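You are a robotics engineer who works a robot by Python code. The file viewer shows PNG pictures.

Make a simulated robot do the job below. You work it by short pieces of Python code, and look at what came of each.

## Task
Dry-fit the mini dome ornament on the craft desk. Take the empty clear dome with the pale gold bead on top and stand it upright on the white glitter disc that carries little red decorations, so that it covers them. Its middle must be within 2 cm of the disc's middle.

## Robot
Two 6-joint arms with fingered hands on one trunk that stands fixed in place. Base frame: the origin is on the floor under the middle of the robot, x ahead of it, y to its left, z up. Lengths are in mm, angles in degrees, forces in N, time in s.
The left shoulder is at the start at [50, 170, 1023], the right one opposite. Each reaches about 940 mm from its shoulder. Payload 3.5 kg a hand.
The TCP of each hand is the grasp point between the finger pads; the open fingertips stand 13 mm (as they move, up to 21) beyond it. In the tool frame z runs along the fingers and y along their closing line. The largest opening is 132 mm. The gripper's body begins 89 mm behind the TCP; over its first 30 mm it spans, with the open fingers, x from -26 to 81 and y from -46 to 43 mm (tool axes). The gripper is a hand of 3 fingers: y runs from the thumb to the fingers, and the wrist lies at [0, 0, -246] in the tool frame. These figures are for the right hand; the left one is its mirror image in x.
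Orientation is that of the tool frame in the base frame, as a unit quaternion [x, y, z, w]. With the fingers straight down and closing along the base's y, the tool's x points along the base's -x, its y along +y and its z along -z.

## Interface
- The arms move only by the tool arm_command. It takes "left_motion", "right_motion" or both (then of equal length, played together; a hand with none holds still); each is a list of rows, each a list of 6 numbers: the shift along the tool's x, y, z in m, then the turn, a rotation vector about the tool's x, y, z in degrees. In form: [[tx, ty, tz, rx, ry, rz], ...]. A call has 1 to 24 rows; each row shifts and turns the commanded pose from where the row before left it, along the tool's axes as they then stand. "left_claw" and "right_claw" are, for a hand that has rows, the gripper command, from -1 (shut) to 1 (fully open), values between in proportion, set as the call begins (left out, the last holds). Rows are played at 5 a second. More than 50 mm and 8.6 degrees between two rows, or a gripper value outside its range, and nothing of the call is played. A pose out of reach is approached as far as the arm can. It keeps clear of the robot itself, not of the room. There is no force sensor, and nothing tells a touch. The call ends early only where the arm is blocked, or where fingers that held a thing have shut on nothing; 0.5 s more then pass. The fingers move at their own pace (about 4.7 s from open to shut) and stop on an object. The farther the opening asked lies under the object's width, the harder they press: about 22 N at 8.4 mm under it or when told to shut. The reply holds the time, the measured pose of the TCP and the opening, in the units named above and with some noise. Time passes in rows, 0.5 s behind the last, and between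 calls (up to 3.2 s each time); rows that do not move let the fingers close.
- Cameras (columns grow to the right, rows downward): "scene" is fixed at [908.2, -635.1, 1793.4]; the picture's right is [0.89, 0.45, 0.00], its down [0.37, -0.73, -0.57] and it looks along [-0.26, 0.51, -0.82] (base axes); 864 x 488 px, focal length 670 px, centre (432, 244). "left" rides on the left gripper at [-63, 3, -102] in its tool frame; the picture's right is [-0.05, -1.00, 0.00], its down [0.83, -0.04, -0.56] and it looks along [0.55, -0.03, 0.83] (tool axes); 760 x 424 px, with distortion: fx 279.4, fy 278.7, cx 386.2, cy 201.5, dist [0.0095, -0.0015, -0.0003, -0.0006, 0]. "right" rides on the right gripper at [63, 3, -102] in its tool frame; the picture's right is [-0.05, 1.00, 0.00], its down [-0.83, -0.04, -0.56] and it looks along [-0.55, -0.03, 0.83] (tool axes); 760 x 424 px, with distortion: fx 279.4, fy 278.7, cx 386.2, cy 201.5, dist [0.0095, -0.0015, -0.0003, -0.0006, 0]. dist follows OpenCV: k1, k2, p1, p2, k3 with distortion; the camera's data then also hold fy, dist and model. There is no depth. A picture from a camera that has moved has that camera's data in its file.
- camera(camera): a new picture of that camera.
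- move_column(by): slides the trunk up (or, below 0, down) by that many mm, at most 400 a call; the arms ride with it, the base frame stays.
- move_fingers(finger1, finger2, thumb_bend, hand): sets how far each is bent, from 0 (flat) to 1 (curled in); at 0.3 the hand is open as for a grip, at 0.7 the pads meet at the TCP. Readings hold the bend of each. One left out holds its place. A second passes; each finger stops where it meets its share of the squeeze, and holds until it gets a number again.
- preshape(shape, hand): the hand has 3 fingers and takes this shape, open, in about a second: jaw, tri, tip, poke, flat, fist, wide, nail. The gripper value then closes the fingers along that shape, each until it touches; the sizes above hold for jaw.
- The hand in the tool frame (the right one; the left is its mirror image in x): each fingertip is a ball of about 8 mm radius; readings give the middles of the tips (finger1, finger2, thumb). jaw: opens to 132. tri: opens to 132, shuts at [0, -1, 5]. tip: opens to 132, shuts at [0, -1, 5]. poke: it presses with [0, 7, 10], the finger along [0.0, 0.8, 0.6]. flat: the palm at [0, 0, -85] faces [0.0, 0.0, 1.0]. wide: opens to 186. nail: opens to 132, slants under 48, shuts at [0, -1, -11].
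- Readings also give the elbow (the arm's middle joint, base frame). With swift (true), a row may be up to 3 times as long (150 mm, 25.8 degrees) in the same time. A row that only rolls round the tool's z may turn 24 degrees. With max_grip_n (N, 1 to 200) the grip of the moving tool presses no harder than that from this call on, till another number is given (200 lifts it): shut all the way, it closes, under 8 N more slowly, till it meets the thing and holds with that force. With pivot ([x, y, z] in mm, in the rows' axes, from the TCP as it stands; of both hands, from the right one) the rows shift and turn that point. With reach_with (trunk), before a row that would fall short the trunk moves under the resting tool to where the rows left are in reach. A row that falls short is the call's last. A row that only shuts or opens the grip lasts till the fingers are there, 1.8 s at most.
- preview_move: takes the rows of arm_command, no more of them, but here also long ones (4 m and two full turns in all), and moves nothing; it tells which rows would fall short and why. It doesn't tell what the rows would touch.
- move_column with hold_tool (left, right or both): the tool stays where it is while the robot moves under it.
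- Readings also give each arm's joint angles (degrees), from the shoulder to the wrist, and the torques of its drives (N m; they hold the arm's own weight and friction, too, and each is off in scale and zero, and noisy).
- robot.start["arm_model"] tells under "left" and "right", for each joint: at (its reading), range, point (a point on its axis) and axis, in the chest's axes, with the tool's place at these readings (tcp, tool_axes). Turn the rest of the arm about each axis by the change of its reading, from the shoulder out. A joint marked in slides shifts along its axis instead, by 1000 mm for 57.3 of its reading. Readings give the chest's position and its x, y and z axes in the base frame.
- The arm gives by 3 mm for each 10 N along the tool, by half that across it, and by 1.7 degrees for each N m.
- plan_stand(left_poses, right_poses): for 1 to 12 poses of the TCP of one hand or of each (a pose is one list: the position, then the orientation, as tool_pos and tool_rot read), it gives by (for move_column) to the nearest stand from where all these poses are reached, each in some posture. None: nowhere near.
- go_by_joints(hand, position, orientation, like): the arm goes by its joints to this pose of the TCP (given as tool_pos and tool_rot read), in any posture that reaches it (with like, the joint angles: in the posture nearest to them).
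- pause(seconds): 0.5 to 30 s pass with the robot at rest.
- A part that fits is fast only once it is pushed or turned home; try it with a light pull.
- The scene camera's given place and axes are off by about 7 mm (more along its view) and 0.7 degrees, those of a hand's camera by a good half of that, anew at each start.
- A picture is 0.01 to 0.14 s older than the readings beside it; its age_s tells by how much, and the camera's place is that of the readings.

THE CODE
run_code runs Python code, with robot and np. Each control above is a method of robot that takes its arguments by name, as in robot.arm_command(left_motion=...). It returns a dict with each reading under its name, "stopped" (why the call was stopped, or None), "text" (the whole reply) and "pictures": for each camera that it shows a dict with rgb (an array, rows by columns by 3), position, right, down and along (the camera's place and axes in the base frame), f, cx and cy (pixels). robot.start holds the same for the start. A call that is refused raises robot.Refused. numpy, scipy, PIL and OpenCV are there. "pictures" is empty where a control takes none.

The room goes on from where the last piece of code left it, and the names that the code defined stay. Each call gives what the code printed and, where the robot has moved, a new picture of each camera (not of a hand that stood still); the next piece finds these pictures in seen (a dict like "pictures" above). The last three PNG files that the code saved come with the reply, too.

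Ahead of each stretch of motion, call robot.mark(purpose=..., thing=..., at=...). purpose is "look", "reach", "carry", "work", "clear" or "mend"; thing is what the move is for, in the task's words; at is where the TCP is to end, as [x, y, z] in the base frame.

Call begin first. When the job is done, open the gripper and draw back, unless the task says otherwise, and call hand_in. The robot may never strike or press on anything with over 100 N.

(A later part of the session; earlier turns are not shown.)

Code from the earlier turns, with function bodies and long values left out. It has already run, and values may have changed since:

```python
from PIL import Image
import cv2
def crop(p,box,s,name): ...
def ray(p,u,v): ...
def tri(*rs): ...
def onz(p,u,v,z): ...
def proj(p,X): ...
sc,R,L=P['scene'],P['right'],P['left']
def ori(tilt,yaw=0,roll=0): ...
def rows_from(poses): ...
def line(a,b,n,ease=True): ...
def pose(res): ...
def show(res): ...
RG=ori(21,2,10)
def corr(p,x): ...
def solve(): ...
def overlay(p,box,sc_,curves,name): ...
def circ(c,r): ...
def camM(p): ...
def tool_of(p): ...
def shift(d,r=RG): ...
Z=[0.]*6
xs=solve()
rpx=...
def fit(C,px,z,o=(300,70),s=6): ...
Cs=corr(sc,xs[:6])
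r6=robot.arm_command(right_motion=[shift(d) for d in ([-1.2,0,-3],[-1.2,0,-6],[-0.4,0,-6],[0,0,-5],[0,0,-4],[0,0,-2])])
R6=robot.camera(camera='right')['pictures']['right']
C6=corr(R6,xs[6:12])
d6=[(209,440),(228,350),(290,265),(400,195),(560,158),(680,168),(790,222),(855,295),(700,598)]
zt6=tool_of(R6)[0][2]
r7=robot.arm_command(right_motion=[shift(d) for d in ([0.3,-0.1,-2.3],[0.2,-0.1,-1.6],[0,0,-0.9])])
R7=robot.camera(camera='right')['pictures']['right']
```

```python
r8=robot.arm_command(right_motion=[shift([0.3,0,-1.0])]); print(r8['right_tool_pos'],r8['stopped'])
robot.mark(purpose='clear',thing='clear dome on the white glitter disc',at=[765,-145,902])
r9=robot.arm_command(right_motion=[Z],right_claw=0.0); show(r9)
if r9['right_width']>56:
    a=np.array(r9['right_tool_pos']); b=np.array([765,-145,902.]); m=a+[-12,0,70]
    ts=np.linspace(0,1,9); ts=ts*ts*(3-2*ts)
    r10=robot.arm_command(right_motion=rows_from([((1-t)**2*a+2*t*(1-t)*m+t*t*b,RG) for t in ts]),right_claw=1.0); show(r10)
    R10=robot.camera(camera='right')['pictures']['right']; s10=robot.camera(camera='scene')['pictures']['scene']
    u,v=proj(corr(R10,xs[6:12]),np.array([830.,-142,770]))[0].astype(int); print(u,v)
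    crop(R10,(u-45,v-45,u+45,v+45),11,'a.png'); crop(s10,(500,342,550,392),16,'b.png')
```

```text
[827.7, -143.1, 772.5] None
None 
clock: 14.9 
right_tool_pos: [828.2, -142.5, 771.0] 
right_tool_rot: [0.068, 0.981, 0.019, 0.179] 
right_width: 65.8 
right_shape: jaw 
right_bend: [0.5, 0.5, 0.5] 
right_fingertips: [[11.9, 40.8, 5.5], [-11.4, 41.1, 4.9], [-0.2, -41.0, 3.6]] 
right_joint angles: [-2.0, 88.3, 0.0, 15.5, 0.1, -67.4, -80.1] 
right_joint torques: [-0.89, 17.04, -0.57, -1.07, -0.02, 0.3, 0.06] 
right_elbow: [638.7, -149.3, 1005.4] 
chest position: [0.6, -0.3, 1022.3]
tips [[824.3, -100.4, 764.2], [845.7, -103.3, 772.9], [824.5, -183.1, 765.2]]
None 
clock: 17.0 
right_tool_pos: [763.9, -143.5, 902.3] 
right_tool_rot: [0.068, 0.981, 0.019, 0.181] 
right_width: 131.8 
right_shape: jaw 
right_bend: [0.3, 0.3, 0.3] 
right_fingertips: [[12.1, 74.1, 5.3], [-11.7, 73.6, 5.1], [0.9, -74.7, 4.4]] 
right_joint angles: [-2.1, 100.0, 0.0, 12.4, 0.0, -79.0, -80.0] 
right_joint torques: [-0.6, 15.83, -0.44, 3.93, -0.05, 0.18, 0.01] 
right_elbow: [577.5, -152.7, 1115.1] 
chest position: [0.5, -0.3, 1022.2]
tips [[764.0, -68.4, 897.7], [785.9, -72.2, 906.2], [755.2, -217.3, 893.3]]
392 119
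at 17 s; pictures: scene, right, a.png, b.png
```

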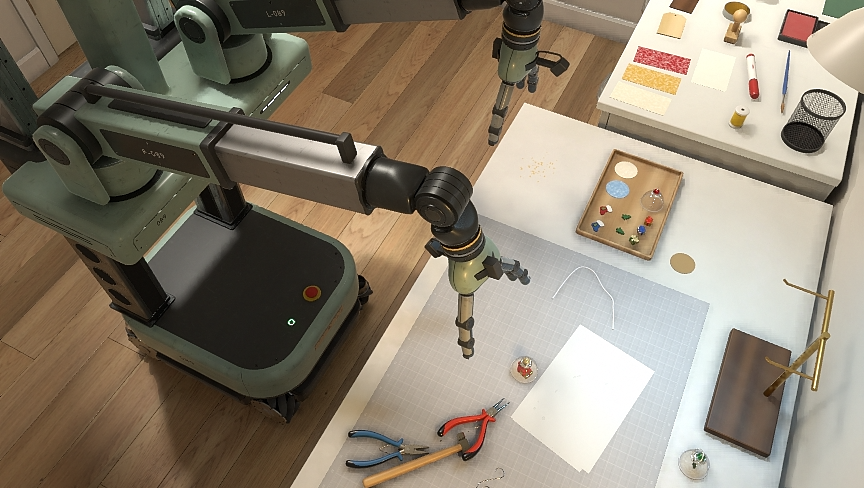

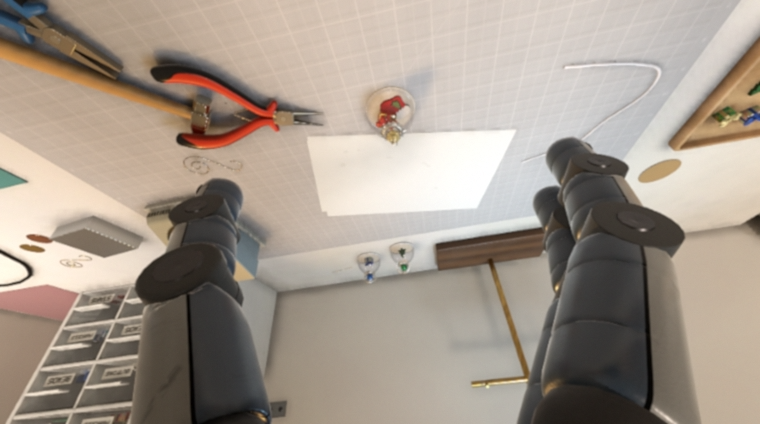

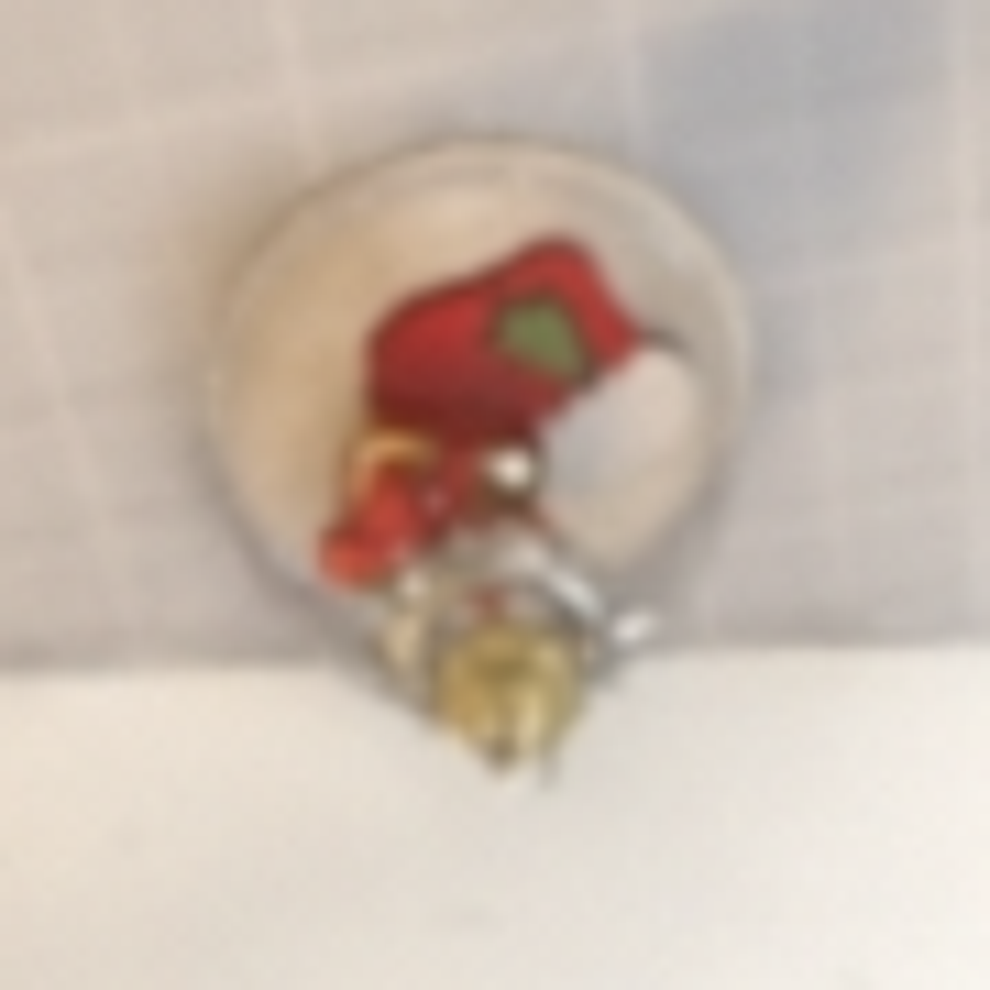

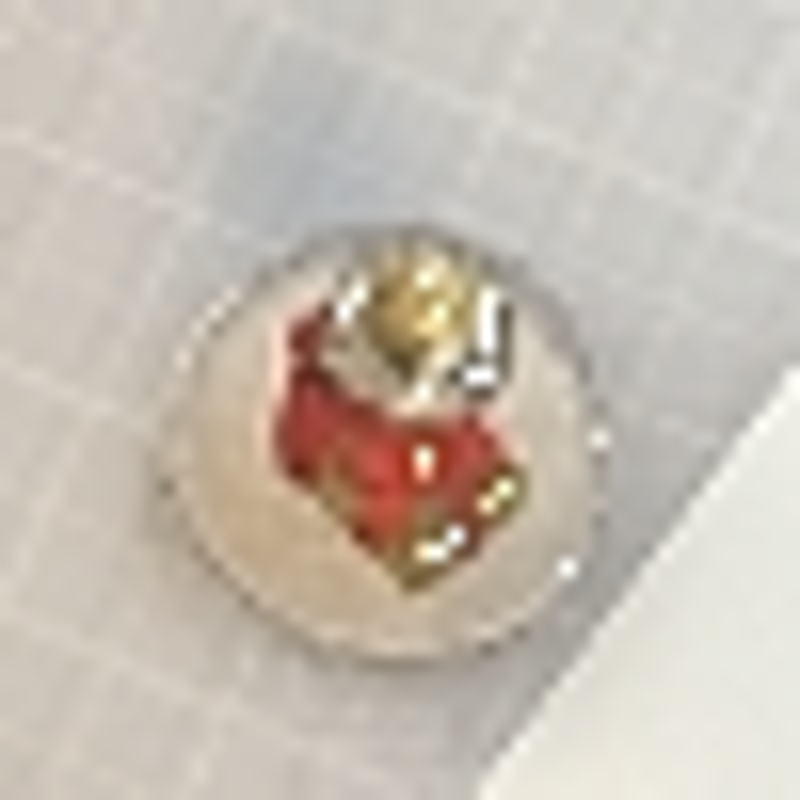

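```python
print('bead',tri(ray(corr(R10,xs[6:12]),u-45+508/11,v-45+690/11),ray(Cs,500+420/16,342+295/16)),'disc ~ (830.5,-142.3,755)')
d=np.abs(cv2.GaussianBlur(s10['rgb'],(3,3),0).astype(int)-cv2.GaussianBlur(sc['rgb'],(3,3),0).astype(int)).max(2)
Image.fromarray(np.clip(d*3,0,255).astype(np.uint8)).save('a.png')
```

```text
bead (array([ 829.9, -143.1,  792.5]), [0.1, 0.1]) disc ~ (830.5,-142.3,755)
at 17 s; pictures: a.png
```

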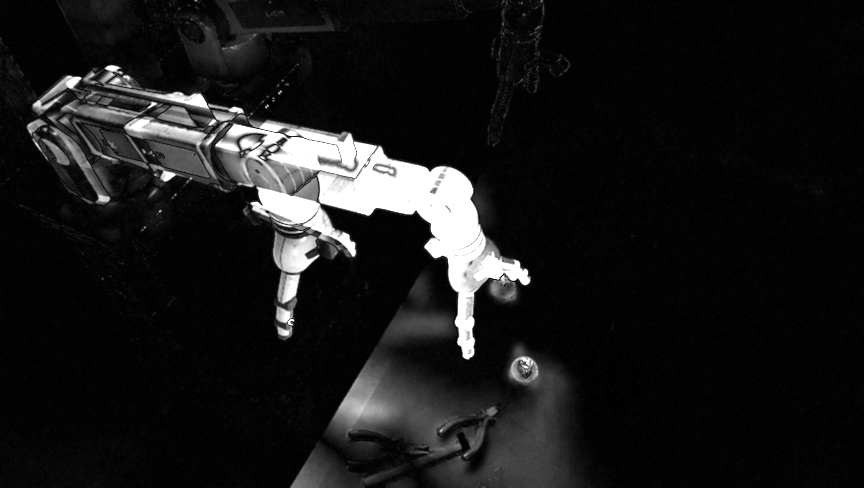

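Request:
hand_in()

```text
Handed in.
```

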